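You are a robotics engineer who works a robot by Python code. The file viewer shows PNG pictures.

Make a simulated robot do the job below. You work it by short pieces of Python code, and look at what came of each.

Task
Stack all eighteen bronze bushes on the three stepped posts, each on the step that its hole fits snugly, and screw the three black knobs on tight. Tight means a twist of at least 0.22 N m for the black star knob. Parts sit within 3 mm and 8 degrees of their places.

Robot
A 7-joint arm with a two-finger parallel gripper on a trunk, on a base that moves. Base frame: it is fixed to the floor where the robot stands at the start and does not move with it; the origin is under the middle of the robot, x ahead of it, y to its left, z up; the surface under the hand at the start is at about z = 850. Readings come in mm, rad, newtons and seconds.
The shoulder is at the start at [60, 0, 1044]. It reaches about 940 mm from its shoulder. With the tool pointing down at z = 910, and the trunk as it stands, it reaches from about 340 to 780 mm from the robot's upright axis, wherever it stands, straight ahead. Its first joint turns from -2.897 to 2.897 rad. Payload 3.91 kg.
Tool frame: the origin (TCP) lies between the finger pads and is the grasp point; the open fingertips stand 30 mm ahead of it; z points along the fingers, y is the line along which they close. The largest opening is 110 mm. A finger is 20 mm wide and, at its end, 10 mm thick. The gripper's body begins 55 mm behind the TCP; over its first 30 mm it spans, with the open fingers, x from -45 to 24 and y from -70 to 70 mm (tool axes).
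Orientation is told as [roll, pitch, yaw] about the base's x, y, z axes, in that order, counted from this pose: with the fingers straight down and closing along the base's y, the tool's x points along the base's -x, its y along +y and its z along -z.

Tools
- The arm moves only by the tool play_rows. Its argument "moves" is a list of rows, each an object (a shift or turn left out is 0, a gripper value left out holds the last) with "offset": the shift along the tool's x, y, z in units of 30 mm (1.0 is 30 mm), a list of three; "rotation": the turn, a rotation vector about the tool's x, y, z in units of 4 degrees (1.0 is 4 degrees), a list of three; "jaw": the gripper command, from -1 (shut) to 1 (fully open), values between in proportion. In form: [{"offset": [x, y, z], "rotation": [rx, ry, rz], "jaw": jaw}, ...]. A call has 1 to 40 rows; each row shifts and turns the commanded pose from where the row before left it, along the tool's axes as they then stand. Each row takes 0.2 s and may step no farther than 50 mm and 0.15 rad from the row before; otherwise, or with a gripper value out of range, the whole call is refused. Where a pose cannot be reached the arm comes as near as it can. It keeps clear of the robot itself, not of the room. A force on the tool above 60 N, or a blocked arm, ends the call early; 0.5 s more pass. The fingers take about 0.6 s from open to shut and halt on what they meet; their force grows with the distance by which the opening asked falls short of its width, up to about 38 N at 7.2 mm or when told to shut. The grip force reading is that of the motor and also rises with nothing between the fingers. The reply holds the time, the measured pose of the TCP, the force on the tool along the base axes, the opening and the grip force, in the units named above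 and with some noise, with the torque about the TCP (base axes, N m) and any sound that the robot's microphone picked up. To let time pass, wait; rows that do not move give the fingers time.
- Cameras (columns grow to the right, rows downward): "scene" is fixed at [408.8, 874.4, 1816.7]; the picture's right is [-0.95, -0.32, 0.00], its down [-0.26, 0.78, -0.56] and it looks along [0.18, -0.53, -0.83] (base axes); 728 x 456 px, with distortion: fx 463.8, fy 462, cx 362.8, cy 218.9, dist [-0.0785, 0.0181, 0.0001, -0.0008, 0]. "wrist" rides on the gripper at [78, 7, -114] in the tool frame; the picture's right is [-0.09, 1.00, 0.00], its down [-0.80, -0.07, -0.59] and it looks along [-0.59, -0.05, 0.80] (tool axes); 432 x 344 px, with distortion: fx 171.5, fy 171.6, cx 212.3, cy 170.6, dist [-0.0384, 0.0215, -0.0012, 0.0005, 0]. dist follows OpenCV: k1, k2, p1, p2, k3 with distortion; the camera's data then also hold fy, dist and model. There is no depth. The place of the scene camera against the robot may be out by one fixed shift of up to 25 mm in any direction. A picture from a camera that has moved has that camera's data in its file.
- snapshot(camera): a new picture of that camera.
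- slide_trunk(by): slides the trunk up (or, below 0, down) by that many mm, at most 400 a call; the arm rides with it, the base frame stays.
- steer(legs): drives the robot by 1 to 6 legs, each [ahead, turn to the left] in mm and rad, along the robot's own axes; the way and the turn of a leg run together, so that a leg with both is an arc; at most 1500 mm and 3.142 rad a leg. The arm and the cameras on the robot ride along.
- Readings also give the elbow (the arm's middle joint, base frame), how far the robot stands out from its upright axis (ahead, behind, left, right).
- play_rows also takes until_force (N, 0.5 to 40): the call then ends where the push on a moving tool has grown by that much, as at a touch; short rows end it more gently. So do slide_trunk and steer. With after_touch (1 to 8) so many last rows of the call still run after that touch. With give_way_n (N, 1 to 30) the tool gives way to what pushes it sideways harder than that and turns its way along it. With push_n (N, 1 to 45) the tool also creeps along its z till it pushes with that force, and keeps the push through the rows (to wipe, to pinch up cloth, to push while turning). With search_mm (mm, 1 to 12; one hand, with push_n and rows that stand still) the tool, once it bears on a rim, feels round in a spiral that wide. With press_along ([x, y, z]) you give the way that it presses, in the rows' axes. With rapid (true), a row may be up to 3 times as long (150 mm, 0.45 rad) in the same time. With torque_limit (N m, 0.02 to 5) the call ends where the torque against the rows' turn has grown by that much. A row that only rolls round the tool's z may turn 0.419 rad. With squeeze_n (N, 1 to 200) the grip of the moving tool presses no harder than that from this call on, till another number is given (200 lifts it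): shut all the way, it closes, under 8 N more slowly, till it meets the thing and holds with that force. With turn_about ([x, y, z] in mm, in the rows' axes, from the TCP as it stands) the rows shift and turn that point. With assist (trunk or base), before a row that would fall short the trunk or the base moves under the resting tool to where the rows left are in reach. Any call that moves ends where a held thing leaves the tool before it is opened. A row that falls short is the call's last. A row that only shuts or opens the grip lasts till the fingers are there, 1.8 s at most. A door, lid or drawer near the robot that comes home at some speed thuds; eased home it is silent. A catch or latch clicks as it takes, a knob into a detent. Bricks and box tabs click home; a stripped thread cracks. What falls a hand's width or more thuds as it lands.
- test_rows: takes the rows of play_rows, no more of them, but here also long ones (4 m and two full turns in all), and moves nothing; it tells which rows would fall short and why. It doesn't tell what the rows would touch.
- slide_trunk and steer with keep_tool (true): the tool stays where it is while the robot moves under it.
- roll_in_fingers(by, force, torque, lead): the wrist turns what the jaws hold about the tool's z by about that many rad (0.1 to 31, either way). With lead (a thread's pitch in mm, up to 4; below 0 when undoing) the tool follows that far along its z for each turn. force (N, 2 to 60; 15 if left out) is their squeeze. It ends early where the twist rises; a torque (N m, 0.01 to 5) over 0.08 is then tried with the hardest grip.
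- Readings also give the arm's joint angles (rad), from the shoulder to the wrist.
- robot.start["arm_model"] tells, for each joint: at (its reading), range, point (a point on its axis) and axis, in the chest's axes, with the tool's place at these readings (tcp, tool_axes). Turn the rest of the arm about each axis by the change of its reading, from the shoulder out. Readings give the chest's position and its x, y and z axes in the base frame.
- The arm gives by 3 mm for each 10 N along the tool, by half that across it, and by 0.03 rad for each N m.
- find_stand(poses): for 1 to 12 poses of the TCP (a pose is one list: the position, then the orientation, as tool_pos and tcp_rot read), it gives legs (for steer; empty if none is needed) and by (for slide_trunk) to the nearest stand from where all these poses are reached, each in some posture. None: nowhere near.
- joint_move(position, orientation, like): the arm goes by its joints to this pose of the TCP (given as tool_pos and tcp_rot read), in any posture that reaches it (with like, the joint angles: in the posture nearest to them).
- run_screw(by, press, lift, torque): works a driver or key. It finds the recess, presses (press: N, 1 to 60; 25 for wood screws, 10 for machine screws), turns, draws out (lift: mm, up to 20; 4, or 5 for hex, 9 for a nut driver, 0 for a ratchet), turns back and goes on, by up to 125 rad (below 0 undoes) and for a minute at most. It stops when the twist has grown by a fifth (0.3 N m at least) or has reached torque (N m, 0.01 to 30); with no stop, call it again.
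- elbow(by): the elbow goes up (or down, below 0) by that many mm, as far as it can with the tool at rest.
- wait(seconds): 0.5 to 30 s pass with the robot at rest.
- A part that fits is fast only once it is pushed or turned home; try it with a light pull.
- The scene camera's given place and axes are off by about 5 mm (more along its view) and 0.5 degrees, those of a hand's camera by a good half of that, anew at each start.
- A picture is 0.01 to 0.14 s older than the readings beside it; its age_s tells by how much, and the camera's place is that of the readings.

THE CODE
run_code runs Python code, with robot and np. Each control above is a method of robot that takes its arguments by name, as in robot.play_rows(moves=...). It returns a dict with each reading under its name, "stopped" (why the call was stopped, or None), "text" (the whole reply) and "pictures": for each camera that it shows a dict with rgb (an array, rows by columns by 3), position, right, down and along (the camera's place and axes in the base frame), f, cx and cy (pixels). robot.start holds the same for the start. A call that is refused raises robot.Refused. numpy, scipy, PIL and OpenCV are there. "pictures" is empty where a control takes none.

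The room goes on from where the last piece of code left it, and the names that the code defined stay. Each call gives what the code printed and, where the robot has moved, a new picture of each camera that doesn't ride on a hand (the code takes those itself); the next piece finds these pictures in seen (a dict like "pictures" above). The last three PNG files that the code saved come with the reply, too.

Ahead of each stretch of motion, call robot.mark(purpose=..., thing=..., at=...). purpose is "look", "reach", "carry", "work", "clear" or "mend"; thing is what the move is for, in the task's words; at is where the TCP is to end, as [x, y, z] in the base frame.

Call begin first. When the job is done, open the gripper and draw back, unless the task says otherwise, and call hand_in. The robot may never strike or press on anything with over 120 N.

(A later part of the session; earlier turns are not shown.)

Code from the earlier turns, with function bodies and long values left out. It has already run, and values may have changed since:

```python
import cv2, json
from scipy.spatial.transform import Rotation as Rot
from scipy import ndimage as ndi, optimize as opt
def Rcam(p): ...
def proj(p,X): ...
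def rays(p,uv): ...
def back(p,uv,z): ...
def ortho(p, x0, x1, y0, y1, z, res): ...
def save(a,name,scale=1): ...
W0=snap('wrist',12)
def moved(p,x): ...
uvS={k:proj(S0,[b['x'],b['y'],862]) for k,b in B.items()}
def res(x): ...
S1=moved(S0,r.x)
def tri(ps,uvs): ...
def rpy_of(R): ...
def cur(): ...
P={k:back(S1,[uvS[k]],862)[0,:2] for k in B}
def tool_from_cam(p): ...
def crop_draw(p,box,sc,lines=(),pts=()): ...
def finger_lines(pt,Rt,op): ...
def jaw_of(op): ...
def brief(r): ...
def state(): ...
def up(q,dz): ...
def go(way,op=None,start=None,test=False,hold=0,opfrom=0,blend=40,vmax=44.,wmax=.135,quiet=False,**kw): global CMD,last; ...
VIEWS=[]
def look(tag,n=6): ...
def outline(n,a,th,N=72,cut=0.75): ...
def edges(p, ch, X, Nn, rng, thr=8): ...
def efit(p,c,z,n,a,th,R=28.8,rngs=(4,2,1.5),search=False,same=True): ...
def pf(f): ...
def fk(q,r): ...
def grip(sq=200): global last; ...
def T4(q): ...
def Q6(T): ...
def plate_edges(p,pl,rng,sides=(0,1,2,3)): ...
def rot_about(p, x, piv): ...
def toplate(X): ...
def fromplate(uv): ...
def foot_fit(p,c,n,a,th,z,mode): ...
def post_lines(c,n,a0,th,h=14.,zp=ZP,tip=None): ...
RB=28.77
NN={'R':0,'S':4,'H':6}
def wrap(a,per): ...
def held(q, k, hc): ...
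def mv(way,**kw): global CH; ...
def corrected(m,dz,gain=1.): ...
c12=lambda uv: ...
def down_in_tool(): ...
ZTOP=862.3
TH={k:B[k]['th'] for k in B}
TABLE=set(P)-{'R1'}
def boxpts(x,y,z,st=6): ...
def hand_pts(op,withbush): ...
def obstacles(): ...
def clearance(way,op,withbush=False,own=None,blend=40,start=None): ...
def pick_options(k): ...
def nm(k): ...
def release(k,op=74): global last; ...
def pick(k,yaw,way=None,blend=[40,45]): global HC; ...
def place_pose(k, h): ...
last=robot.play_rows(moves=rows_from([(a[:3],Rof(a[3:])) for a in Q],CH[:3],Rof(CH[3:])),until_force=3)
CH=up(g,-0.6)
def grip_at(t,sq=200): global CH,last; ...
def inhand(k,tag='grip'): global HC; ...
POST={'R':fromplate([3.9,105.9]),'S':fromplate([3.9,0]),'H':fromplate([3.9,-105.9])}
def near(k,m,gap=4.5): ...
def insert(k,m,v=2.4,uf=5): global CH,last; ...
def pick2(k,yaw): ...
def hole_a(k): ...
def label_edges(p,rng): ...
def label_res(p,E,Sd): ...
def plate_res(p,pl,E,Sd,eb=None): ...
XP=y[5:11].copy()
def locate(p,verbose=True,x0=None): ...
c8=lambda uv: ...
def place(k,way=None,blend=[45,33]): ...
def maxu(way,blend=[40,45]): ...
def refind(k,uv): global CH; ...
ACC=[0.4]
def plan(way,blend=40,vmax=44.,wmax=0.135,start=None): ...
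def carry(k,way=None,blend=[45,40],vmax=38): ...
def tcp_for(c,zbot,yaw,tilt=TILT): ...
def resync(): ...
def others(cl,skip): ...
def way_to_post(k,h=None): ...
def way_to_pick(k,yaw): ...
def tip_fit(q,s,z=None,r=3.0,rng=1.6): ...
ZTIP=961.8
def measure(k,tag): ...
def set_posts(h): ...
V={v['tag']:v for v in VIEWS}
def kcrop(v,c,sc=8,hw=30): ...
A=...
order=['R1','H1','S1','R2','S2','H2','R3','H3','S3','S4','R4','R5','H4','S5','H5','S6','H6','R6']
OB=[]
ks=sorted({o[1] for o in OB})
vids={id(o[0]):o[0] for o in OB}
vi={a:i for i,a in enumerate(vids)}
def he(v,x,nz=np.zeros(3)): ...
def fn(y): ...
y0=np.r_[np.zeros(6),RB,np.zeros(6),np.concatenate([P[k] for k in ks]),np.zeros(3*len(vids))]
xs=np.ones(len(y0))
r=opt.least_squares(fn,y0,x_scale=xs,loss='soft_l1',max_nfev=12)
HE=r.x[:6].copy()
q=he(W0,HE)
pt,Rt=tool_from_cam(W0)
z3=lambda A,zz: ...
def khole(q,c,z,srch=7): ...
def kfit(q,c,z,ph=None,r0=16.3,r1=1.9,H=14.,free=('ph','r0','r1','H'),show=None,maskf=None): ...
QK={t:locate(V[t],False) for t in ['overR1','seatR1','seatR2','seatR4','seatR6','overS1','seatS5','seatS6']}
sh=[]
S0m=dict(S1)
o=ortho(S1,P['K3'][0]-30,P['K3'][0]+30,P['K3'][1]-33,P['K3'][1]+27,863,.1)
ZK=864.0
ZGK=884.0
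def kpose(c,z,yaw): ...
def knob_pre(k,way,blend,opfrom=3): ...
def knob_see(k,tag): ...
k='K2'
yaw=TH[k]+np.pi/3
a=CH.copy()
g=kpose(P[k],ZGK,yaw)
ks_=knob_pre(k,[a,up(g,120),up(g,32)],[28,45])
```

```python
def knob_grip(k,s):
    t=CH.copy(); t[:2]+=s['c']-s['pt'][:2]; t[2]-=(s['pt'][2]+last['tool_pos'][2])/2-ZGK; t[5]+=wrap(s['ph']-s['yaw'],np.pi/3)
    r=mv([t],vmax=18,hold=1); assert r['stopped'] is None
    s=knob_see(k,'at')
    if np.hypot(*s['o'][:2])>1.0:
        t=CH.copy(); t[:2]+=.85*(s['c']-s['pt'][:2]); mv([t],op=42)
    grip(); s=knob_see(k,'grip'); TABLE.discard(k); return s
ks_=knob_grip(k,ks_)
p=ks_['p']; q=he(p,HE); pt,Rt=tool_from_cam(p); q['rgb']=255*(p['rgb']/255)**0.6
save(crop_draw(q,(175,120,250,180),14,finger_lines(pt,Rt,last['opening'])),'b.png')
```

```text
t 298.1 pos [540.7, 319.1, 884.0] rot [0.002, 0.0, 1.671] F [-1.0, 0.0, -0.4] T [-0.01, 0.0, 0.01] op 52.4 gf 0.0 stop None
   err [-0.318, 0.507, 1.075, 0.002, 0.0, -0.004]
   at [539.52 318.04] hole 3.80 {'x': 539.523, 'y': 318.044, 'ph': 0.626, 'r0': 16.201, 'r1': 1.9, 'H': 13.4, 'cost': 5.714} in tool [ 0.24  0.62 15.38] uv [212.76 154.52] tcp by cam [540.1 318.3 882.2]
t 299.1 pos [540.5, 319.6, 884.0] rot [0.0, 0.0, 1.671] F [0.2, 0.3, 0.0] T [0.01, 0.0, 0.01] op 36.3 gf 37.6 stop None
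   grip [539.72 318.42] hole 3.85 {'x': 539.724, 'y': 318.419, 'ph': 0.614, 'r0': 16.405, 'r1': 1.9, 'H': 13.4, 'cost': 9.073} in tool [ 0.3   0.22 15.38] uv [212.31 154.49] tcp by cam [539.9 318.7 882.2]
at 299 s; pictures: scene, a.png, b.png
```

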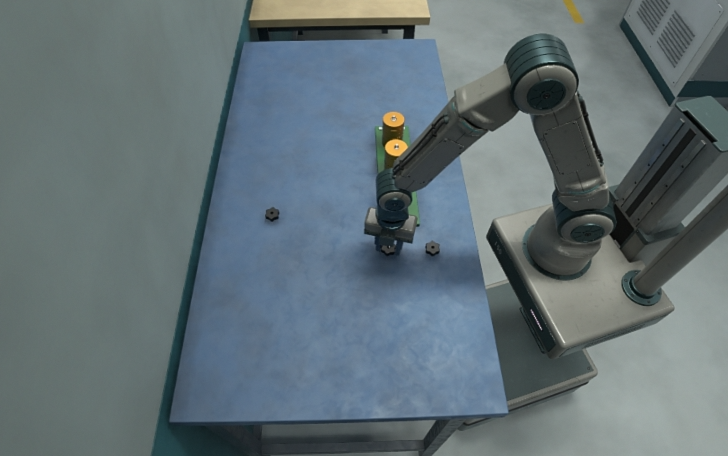

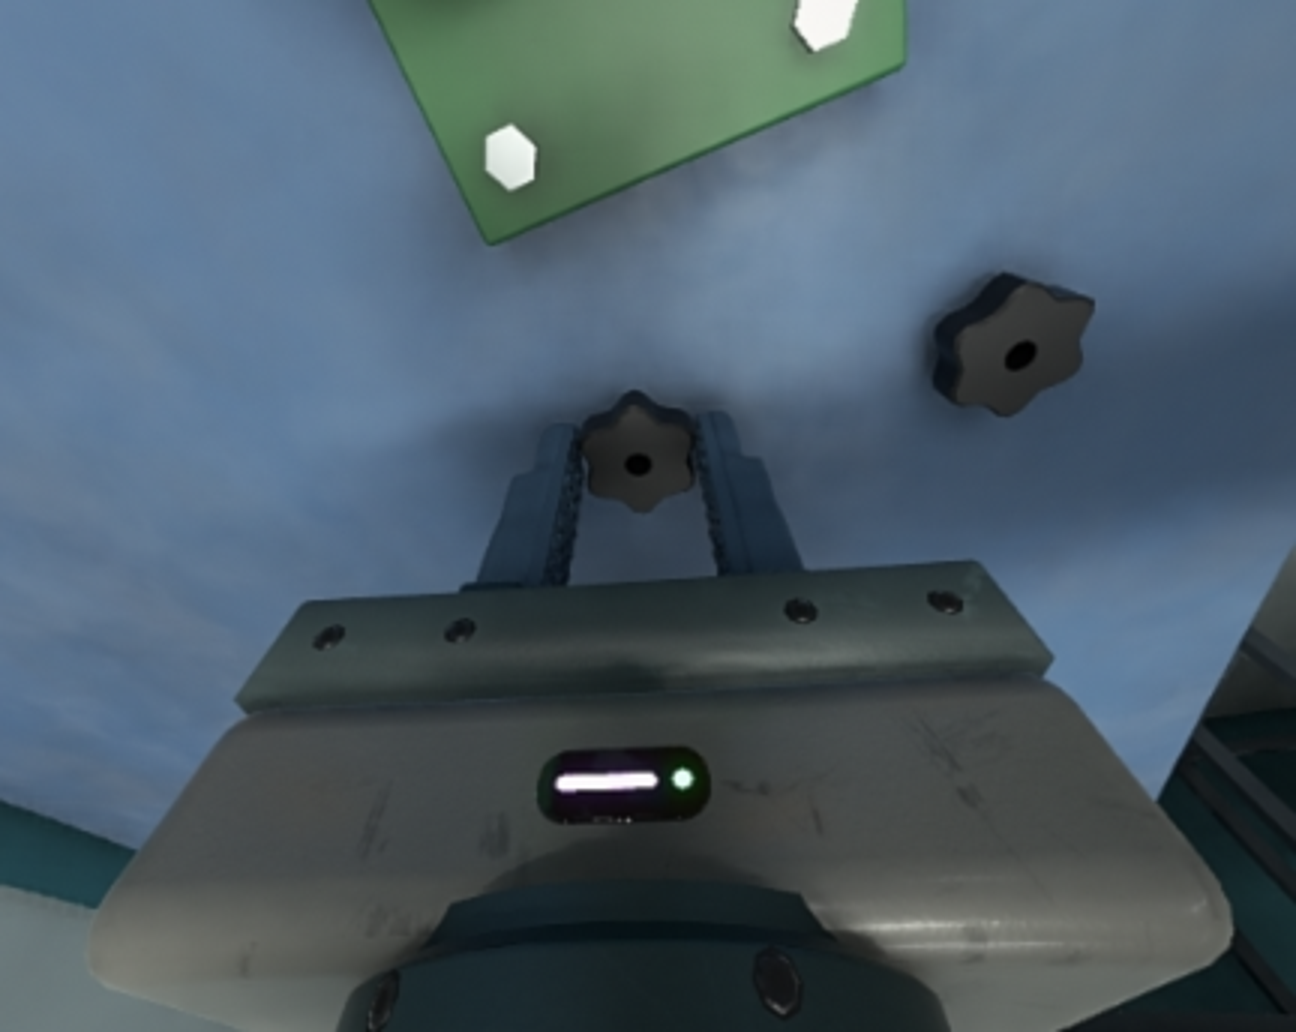

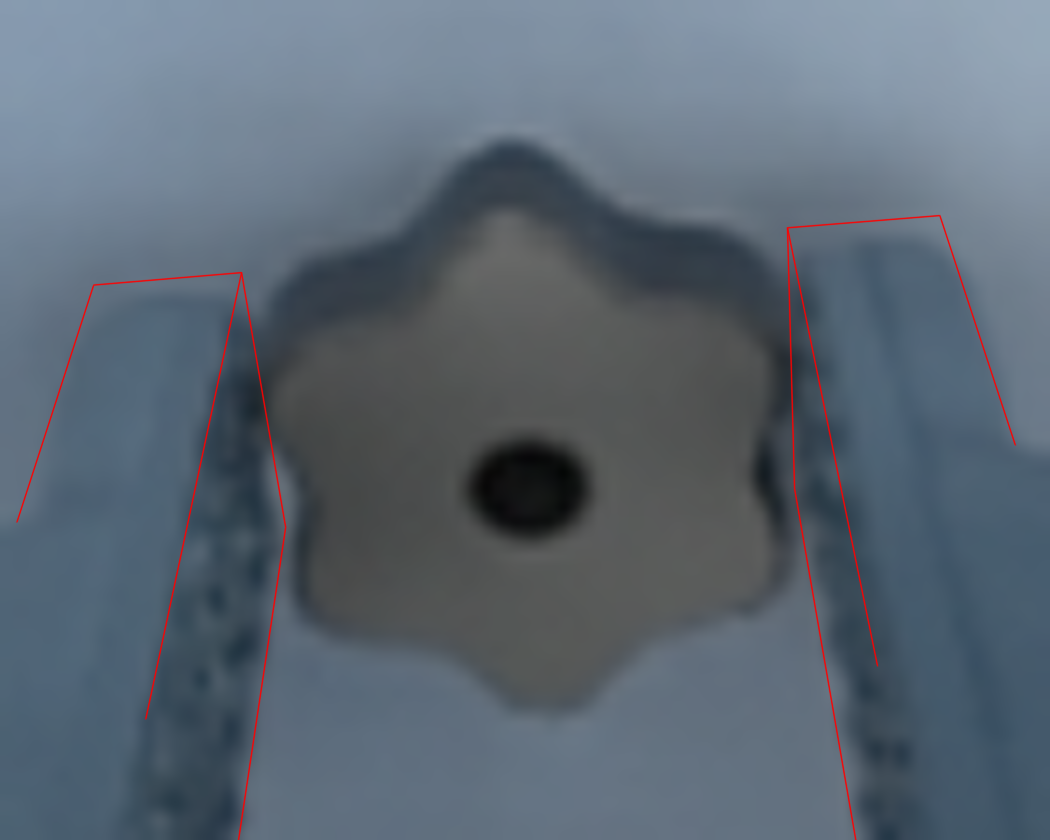

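```python
def knob_in_cam(s,ztcp):
    q=he(s['p'],HE); d=rays(q,[s['uv']])[0]; d*=(q['position'][2]+ztcp-s['pt'][2]-ZK-2.8)/-d[2]; return Rcam(q).T@d
HK=knob_in_cam(ks_,883.6); print(HK)
def klocate(p):
    global XP
    q=he(p,HE); q['position']=q['position']-[0,0,2.8]; xp=XP.copy(); XP=np.array([0.2,-1.5,0.4,0.001,-0.002,0])
    try: return locate(q)
    finally: XP=xp
def kmeasure(k,s,tag):
    p=look(tag+k,4); q=klocate(p); X=q['position']+Rcam(q)@HK; c,r,uv=khole(q,X[:2],X[2],4)
    b=tip_fit(q,s); dt=None if b is None else b[1][:2]-POST[s]; h=X[2]-17-ZTIP
    print('  ',tag,'uv',uv.round(2),'off',(POST[s]-c).round(2),'underside above tip %.1f'%h,'tip',None if b is None else (b[0],dt.round(2),round(b[1][2],2)))
    t=np.linspace(0,2*np.pi,49); L=[np.c_[POST[s][0]+rr*np.cos(t),POST[s][1]+rr*np.sin(t),np.full(49,zz)] for rr,zz in((3,ZTIP),(RB,951.5))]
    g=dict(q); g['rgb']=255*(q['rgb']/255)**.75
    save(q['rgb'],'a.png',2); save(np.hstack([crop_draw(g,(177,108,247,178),10),crop_draw(g,(177,108,247,178),10,L)]),'b.png')
    return dict(q=q,d=POST[s]-c,dt=dt,h=h,c=c,uv=uv,nt=0 if b is None else b[0])
def kcarry(k,s,yaw,lift=140):
    t=kpose(POST[s]+[0,1.5],1027,yaw); a=up(CH,lift); b=t.copy(); b[2]=1036; b[:2]+=(a[:2]-t[:2])*.1
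    way=[a,b,t]; cl=clearance(way,37,blend=[50,10]); print('clear',cl); assert min(cl.values())>15
    robot.mark(purpose='carry',thing=nm(k),at=[*POST[s],997])
    ACC[0]=.25
    try: r=mv(way,blend=[50,10],vmax=38,hold=1,op=0)
    finally: ACC[0]=.4
    assert r['stopped'] is None; print(last['joint angles'],last["joints allow a turn about the tool's z of"])
    return kmeasure(k,s,'kover')
km=kcarry('K2','R',2.65)
```

```text
[  0.0096 -14.4875 154.3453]
clear {'Rpost': 32.7, 'K1': 51.6, 'Spost': 71.2, 'Hpost': 165.9}
t 302.5 pos [559.1, 182.0, 1028.7] rot [0.002, -0.002, 2.638] F [0.6, -1.0, -1.4] T [-0.02, 0.01, 0.0] op 36.3 gf 38.4 stop None
   err [-2.616, 1.604, 1.7, 0.002, -0.002, -0.012]
[0.735, 0.168, 0.061, 2.044, -0.014, 0.934, -2.677] [6.283, -0.349]
  loc [ 1.04 -0.25  2.76] [ 0.0045 -0.0013  0.0024] [69 23 15  0] [12  0 22  0] sd 0.13
   kover uv [212.33 154.46] off [ 0.95 -0.8 ] underside above tip 31.4 tip (np.int64(16), array([-0.26, -0.52]), np.float64(3.04))
at 303 s; pictures: scene, a.png, b.png
```

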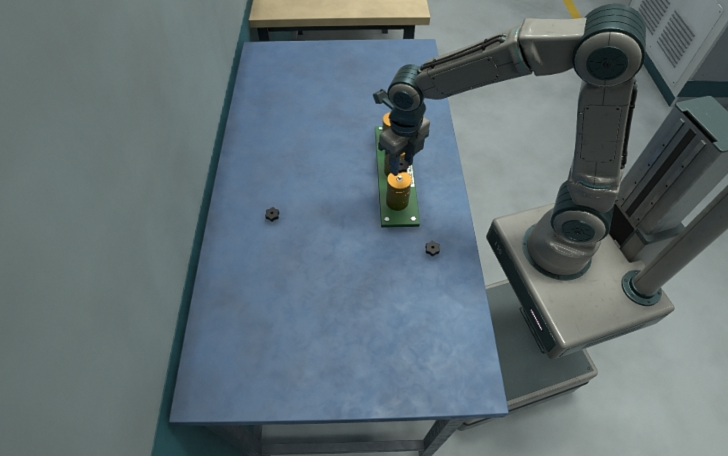

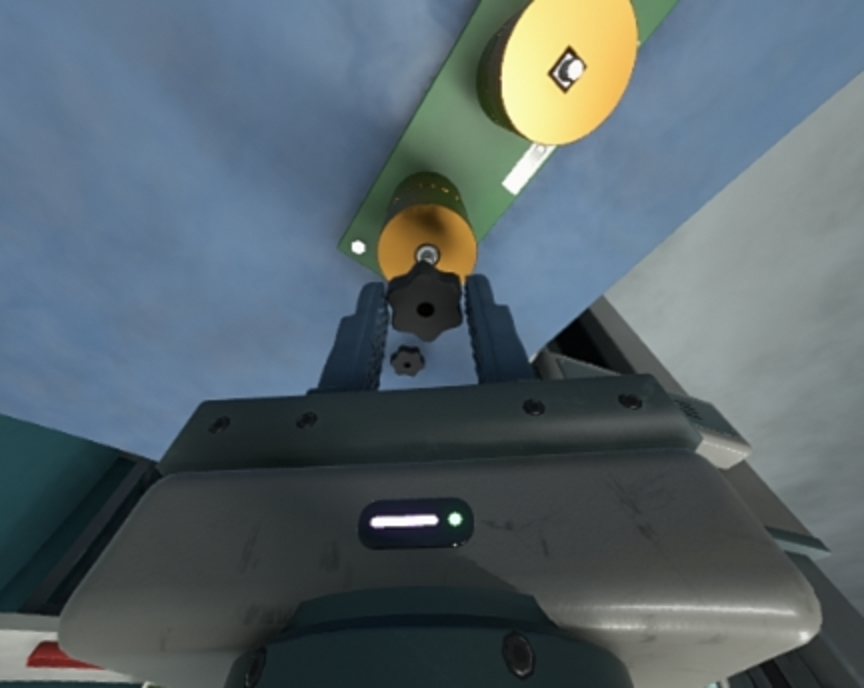

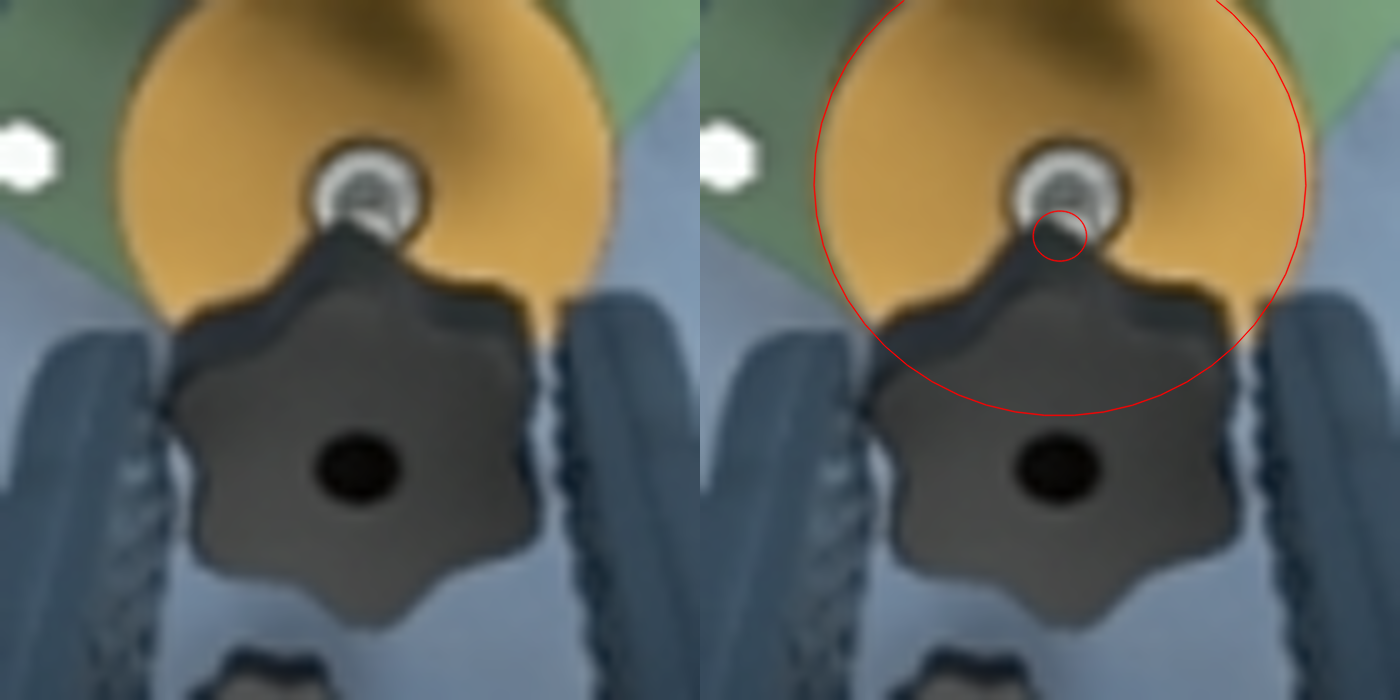

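```python
ZB6=951.6
def top_fit(q,s):
    im=q['rgb']*1.0; ch=ndi.spline_filter(im[...,0]-0.3*im[...,2],3); x=np.r_[POST[s],RB]
    for rg in (3,1.5,1.2):
        Po,No=outline(0,x[2],0,180); e,ok=edges(q,ch,z3(Po+x[:2],ZB6),z3(No,0),rg); X=back(q,e[ok],ZB6)[:,:2]
        o=opt.least_squares(lambda y:np.r_[np.linalg.norm(X-y[:2],axis=1)-y[2],(y[2]-RB)*2],x,loss='cauchy',f_scale=.2); x=o.x
    return x[:2],x[2],int((np.abs(o.fun)<.35).sum())
BOFF={'R':np.array([.2,-.15]),'S':np.array([0.,0.]),'H':np.array([.15,-.2])}
_km=kmeasure
def kmeasure(k,s,tag):
    m=_km(k,s,tag); cb,rb,n_=top_fit(m['q'],s); m['d']=.8*(cb-BOFF[s]-m['c'])+.2*m['d']
    print('   top bush',(cb-POST[s]).round(2),round(rb,2),n_,'-> off',m['d'].round(2)); return m
km=kmeasure('K2','R','kover'); print(top_fit(km['q'],'S')[0]-POST['S'],tip_fit(km['q'],'S')[1][:2]-POST['S'])
def kshift(m,dz): t=CH.copy(); t[:2]+=m['d']; t[2]+=dz; return t
mv([kshift(km,4-km['h'])],vmax=15,hold=1); km=kmeasure('K2','R','knear')
```

```text
loc [ 1.04 -0.29  2.71] [ 0.0044 -0.0013  0.0024] [71 23 15  0] [12  0 22  0] sd 0.12
   kover uv [212.32 154.45] off [ 0.92 -0.79] underside above tip 31.4 tip (np.int64(16), array([-0.2 , -0.52]), np.float64(3.06))
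   top bush [ 0.08 -0.86] 28.77 119 -> off [ 0.82 -1.36]
[-0.5756 -0.554 ] [-0.8785 -0.4849]
t 303.8 pos [561.1, 180.0, 1000.7] rot [0.002, -0.002, 2.638] F [0.4, -1.1, -0.6] T [0.03, 0.0, -0.01] op 36.3 gf 38.1 stop None
   err [-1.44, 0.962, 1.094, 0.002, -0.002, -0.012]
  loc [ 2.63 -1.7   1.96] [ 0.0023 -0.0011  0.0007] [56 19 11  0] [12  0 22  0] sd 0.12
   knear uv [212.33 154.46] off [0.13 0.52] underside above tip 3.4 tip None
   top bush [ 1.66 -1.72] 27.82 60 -> off [ 1.3  -0.74]
at 304 s; pictures: scene, a.png, b.png
```

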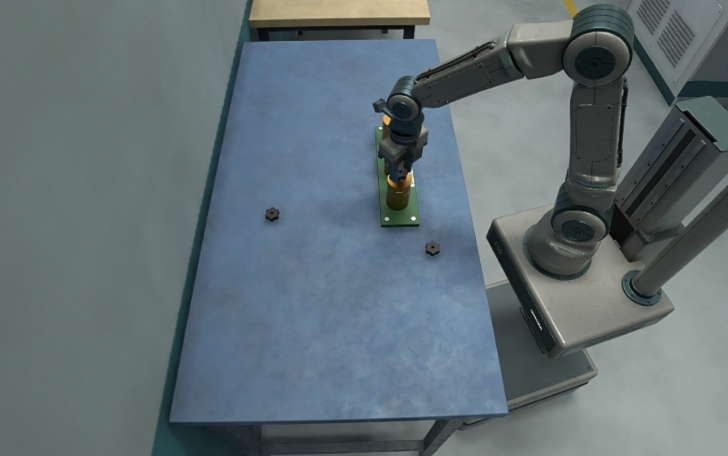

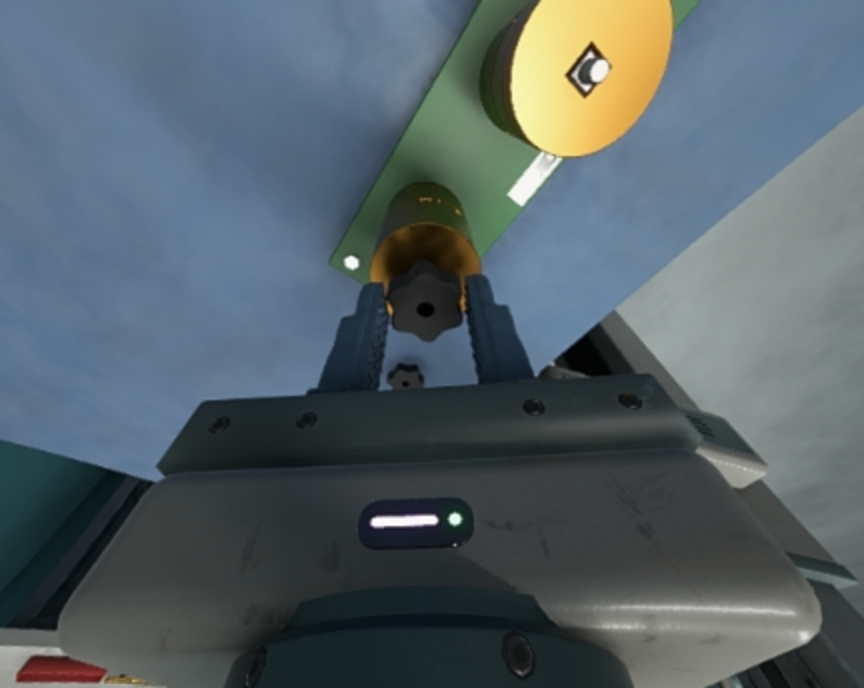

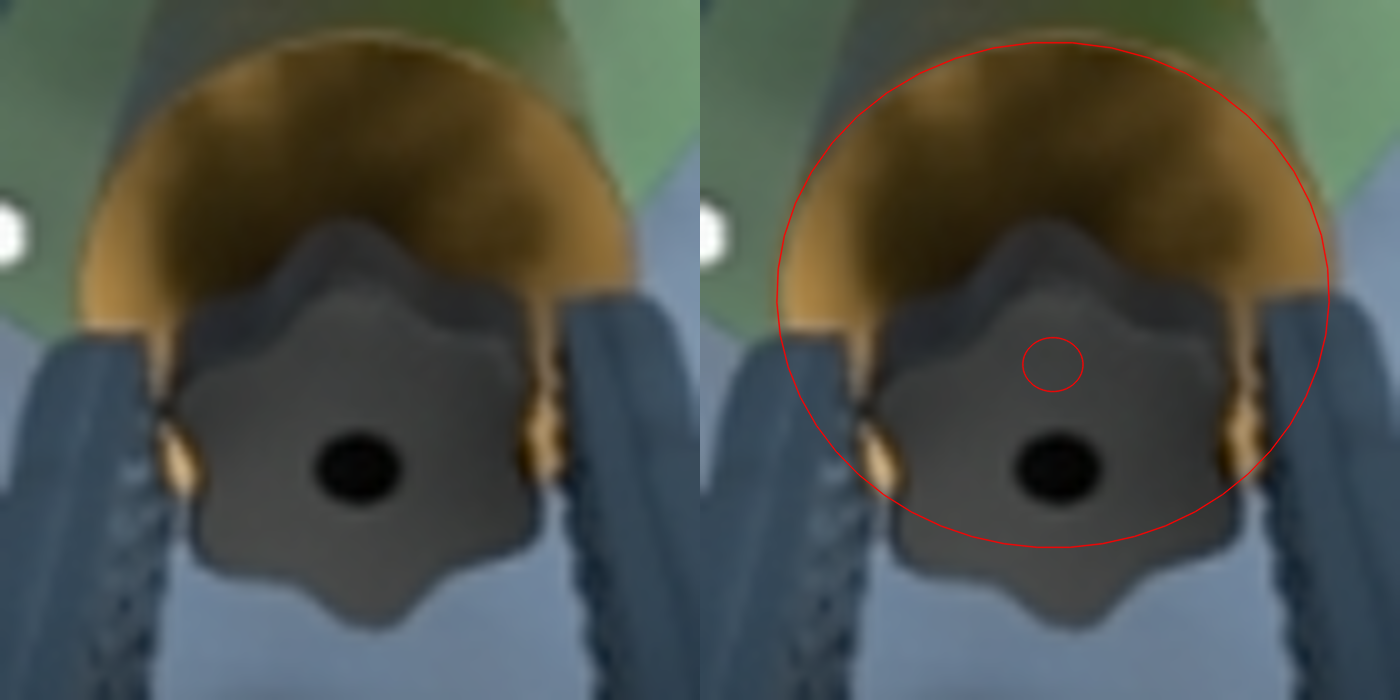

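```python
print(top_fit(km['q'],'S')[0]-POST['S'],tip_fit(km['q'],'S')[1][:2]-POST['S'])
KC=np.array([-.1,-.7]); kmeasure=_km
km['d']=POST['R']+KC-km['c']; print(km['d'])
def ktouch(k,s,m,depth=8):
    global CH
    z0=CH[2]; t=kshift(m,-m['h']-depth); w=t.copy(); w[2]=z0-1
    r=mv([w,t],vmax=1.2,blend=.3,until_force=3); print(r['text'][-160:])
    m2=kmeasure(k,s,'ktouch'); CH=t.copy()
    if r['stopped']: CH[2]=z0-(m['h']-m2['h'])
    return m2
km=ktouch('K2','R',km)
```

```text
[-0.4379 -0.3346] [-0.8521 -0.2757]
[ 0.0292 -0.1837]
t 305.6 pos [560.8, 180.3, 997.2] rot [0.002, -0.002, 2.638] F [0.5, 0.5, -0.8] T [0.01, 0.0, -0.02] op 36.3 gf 38.0 stop stopped in row 7: the force on the tool changed by as much as was asked; the commanded pose now lies on the row's line, as far along as the tool got
   err [-1.769, 1.445, 8.976, 0.002, -0.002, -0.012]
 0.0, 1.0]]
stopped in row 7: the force on the tool changed by as much as was asked; the commanded pose now lies on the row's line, as far along as the tool got
  loc [ 1.37 -0.9   1.33] [ 0.0024 -0.0011  0.0013] [58 18 11  0] [12  0 22  0] sd 0.12
   ktouch uv [212.34 154.46] off [-0.61  0.64] underside above tip -0.9 tip (np.int64(8), array([-1.01,  1.76]), np.float64(3.0))
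at 306 s; pictures: scene, a.png, b.png
```

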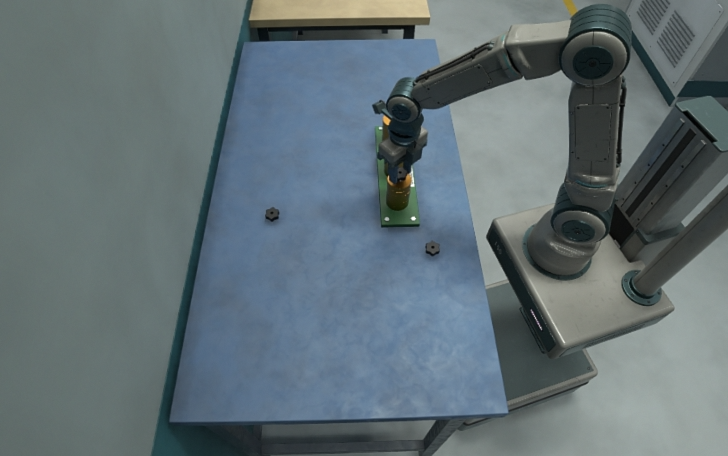

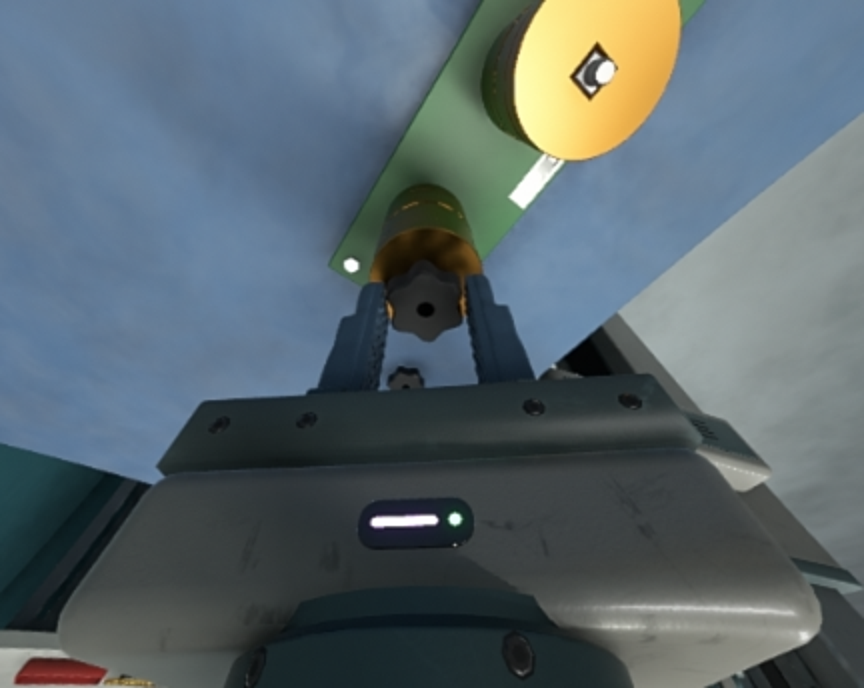

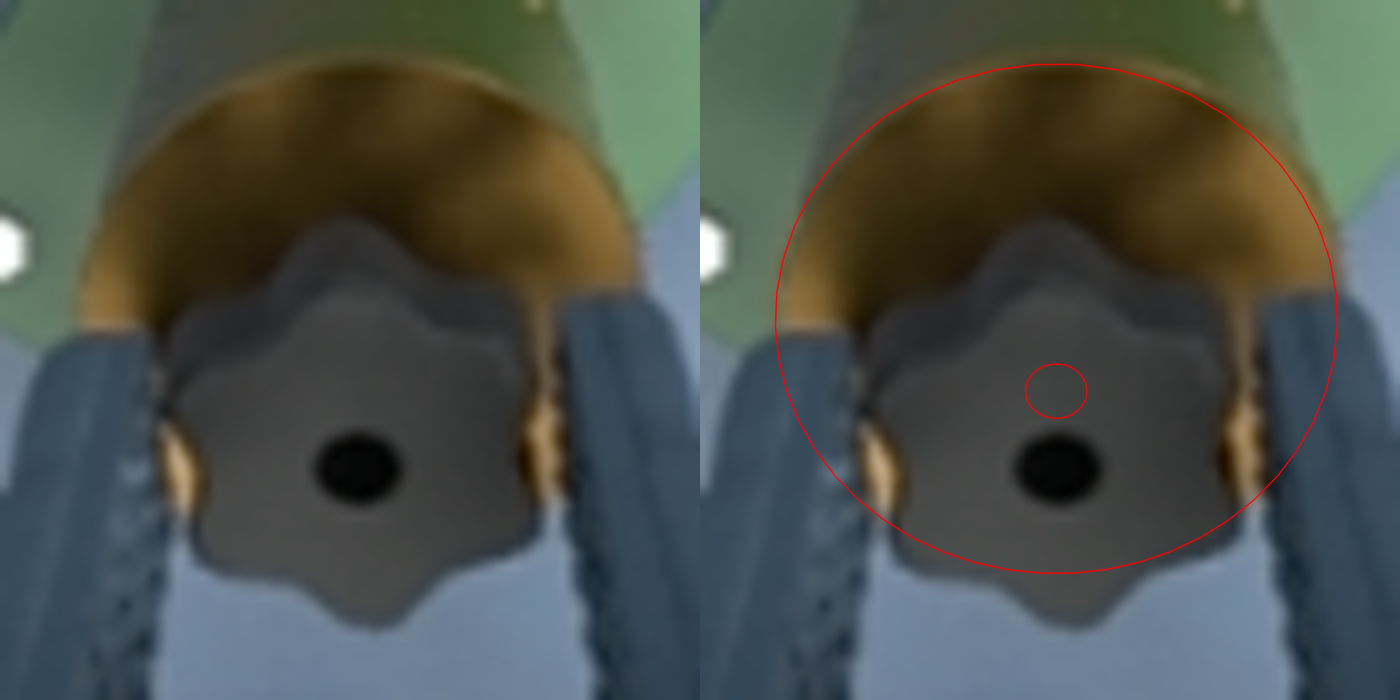

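```python
def roll_rows(ang,step=.41,dz=0.,jaw=None):
    L=abs(ang)/step; n=1
    while True:
        v=np.minimum(1,np.minimum(np.arange(1,n+1),np.arange(n,0,-1))*.5)
        if v.sum()>=L: break
        n+=1
    v/=v.sum(); rows=[dict(rotation=[0,0,float(ang*a/np.radians(4))],offset=[0,0,float(dz*a/30)]) for a in v]
    if jaw is not None:
        for r_ in rows: r_['jaw']=jaw
    return rows
robot.mark(purpose='work',thing='black knob',at=[*POST['R'],988])
last=robot.play_rows(moves=[{}]*2+roll_rows(5.5,.3)+[{}]*2,push_n=5,torque_limit=.15); print(last['text'])
CH[5]-=5.5
km=kmeasure('K2','R','kturn')
```

```text
time: 310.8
tool_pos: [559.4, 179.0, 993.3]
tcp_rot: [0.002, -0.002, -2.86]
contact_force: [-1.6, -1.1, 5.7]
mean force: [-1.19, -2.36, 4.36]
ft_torque: [0.01, 0.05, 0.01]
opening: 36.3
gripper_force: 37.9
joint angles: [-0.052, 0.316, -0.853, 2.087, 0.311, 0.867, 2.508]
elbow: [283.9, 267.4, 1395.7]
joints allow a turn about the tool's z of: [1.222, -5.934]
trunk travel left (down, up): [-488.0, 122.0]
robot x, y, heading: [106.1, 165.9, 0.629]
stands out: [471.0, 259.0, 258.0, 316.0]
chest position: [106.7, 165.6, 1043.4]
chest axes: [[0.8086, 0.5884, 0.0005], [-0.5884, 0.8086, -0.0004], [-0.0006, 0.0, 1.0]]
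  loc [ 2.95 -1.8   0.94] [-0.0005 -0.0024 -0.002 ] [ 0 10 84  0] [16  0 22  0] sd 0.10
   kturn uv [212.38 154.38] off [-0.48  0.12] underside above tip -5.2 tip (np.int64(6), array([ 0.74, -0.23]), np.float64(3.0))
at 311 s; pictures: scene, a.png, b.png
```

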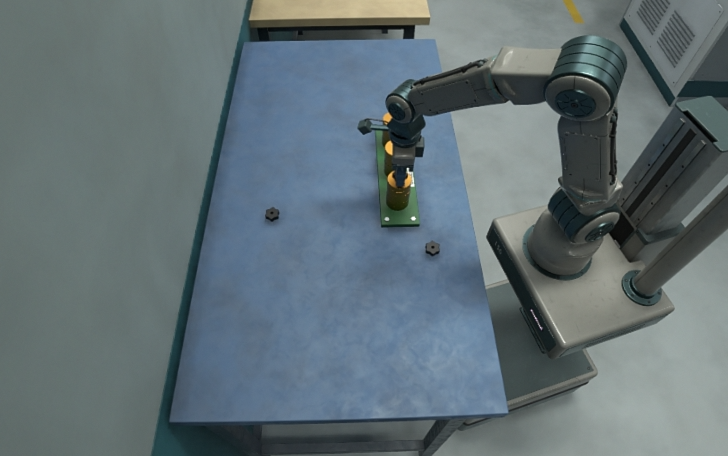

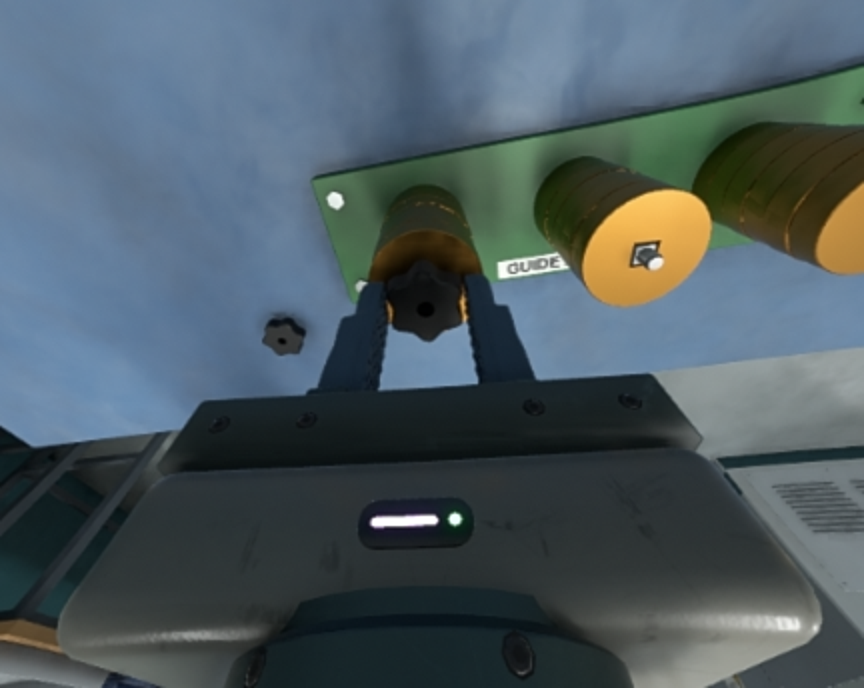

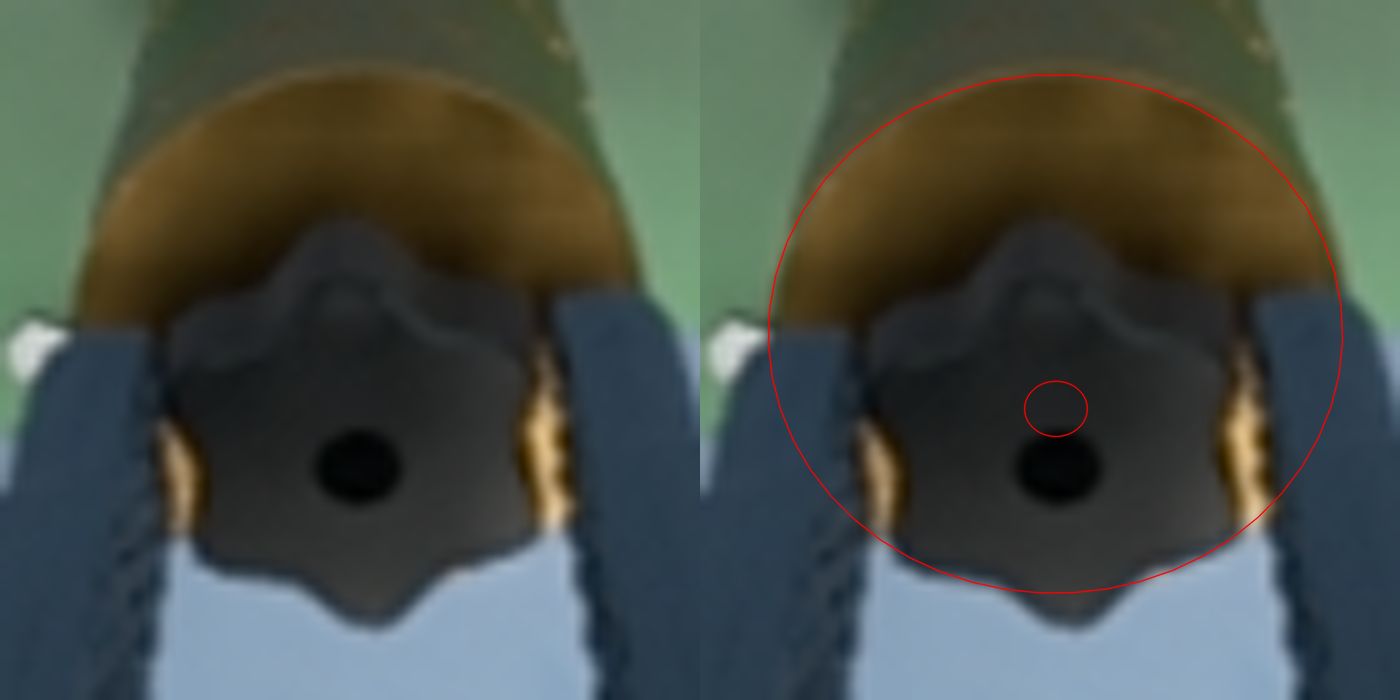

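```python
last=robot.play_rows(moves=[dict(offset=[0,0,-1.0/30])]*3+[{}]*2); brief(last); print(last['mean force'])
km=kmeasure('K2','R','kpull')
```

```text
t 311.8 pos [559.4, 179.1, 993.3] rot [0.002, -0.001, -2.866] F [0.3, -1.9, -1.9] T [0.01, -0.03, 0.02] op 36.3 gf 38.3 stop None
[1.52, -2.69, -2.09]
  loc [ 3.16 -1.49  0.61] [-0.0004 -0.0024 -0.0022] [ 0 10 83  0] [16  0 22  0] sd 0.12
   kpull uv [212.38 154.39] off [-0.38  0.08] underside above tip -5.4 tip (np.int64(5), array([ 0.73, -0.12]), np.float64(3.0))
at 312 s; pictures: scene, a.png, b.png
```

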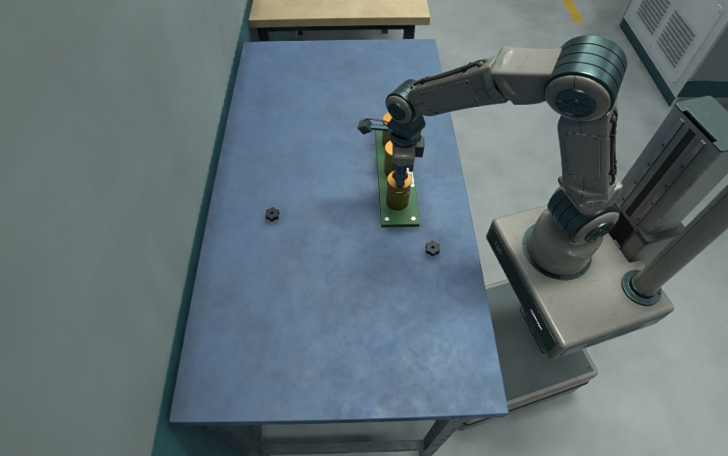

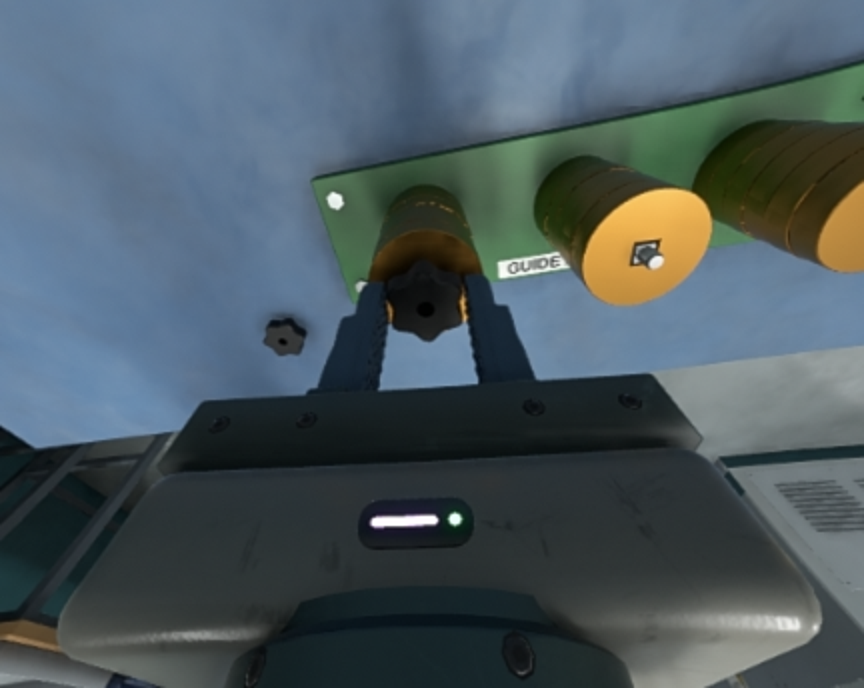

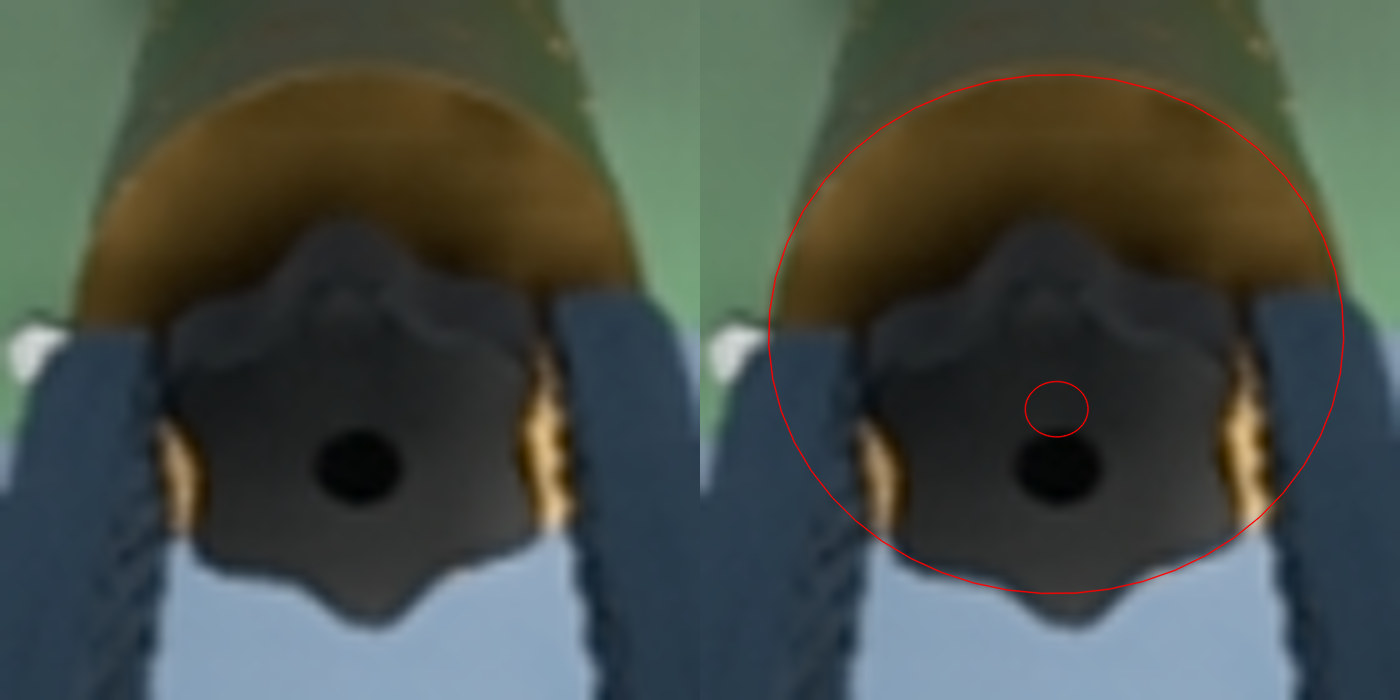

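```python
last=robot.roll_in_fingers(by=12.6,lead=1.0,torque=0.3); print(last['text'])
km=kmeasure('K2','R','kroll')
```

```text
time: 342.3
tool_pos: [560.5, 179.7, 989.4]
tcp_rot: [-0.004, -0.001, -2.896]
contact_force: [0.8, 0.2, 0.3]
mean force: [-0.08, -0.17, 0.07]
ft_torque: [0.0, 0.01, -0.02]
opening: 56.9
gripper_force: 0.0
joint angles: [-0.206, 0.401, -1.065, 2.091, 0.454, 0.904, 2.409]
elbow: [292.4, 304.4, 1384.8]
trunk travel left (down, up): [-488.0, 122.0]
robot x, y, heading: [106.1, 165.9, 0.629]
stands out: [470.0, 259.0, 258.0, 317.0]
chest position: [108.3, 166.8, 1042.8]
chest axes: [[0.8085, 0.5884, -0.0002], [-0.5884, 0.8085, -0.0002], [0.0, 0.0002, 1.0]]
fingers rolled: 12.601
strokes: 5
  loc [ 1.98 -0.74  1.44] [ 0.0002 -0.0018 -0.0026] [ 0 10 67  0] [16  0 16  0] sd 0.10
   kroll uv [212.31 155.2 ] off [-0.37  0.35] underside above tip -7.8 tip (np.int64(7), array([1.57, 1.1 ]), np.float64(3.0))
at 342 s; pictures: scene, a.png, b.png
```

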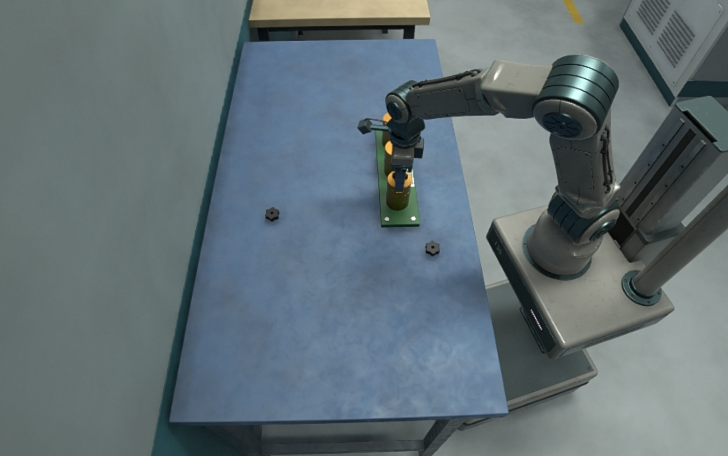

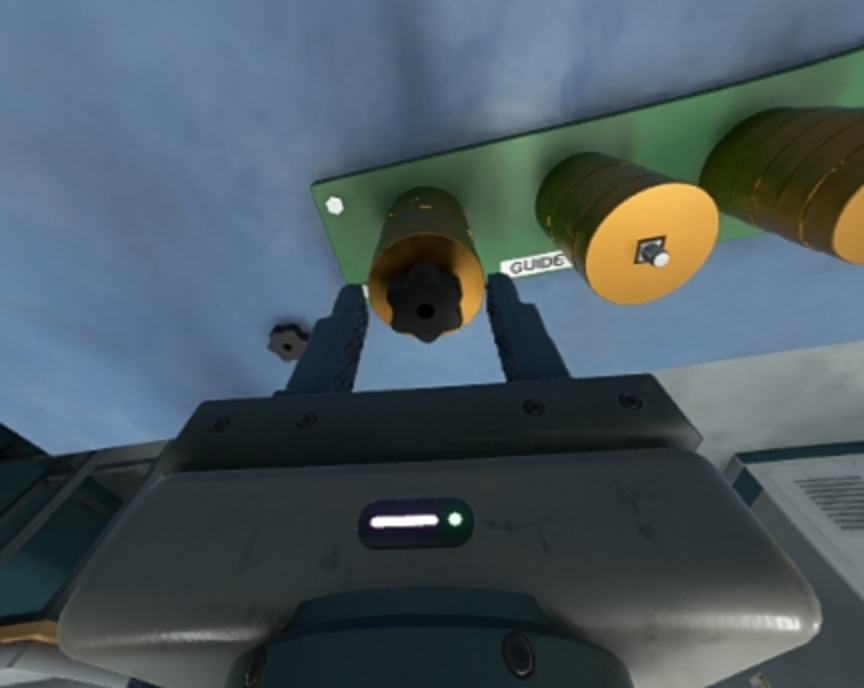

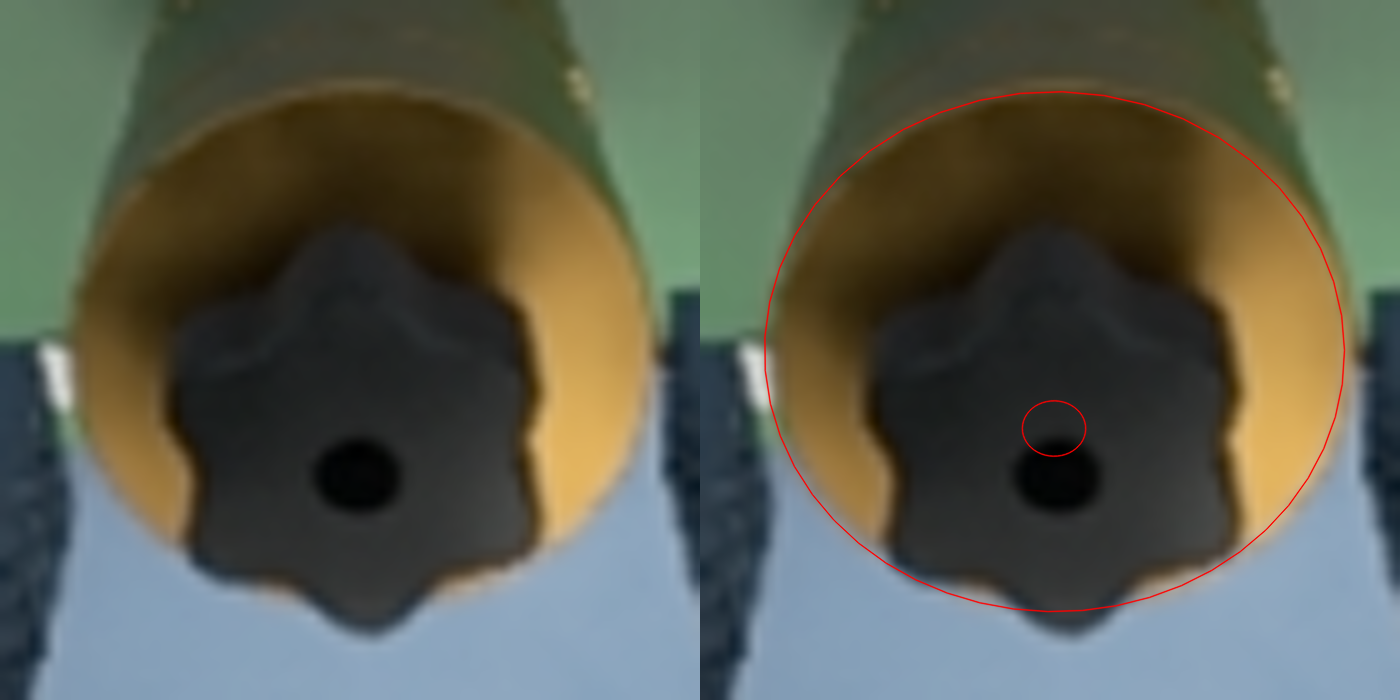

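```python
last=robot.roll_in_fingers(by=25,lead=1.0,torque=0.3); print(last['text'])
km=kmeasure('K2','R','kroll')
```

```text
time: 374.4
tool_pos: [560.3, 179.0, 987.8]
tcp_rot: [-0.004, 0.005, -0.973]
contact_force: [-0.1, -0.4, -0.1]
mean force: [-0.1, 0.14, 0.45]
ft_torque: [0.02, 0.0, -0.02]
opening: 56.9
gripper_force: 0.1
joint angles: [0.096, 0.286, -0.675, 2.089, 0.241, 0.848, 0.688]
elbow: [282.9, 251.8, 1398.3]
trunk travel left (down, up): [-488.0, 122.0]
robot x, y, heading: [106.1, 166.0, 0.629]
stands out: [432.0, 259.0, 258.0, 317.0]
chest position: [108.3, 166.6, 1042.8]
chest axes: [[0.8086, 0.5884, 0.0], [-0.5884, 0.8086, 0.0], [0.0, 0.0, 1.0]]
fingers rolled: 7.208
strokes: 6
stopped: the twist at the wrist rose to the torque asked for
  loc [0.42 0.14 0.8 ] [-0.0002 -0.0026  0.    ] [55 53  0  0] [9 0 6 0] sd 0.15
   kroll uv [212.35 155.08] off [-0.01  0.48] underside above tip -9.7 tip (np.int64(23), array([ 2.13, -4.4 ]), np.float64(4.1))
at 374 s; pictures: scene, a.png, b.png
```

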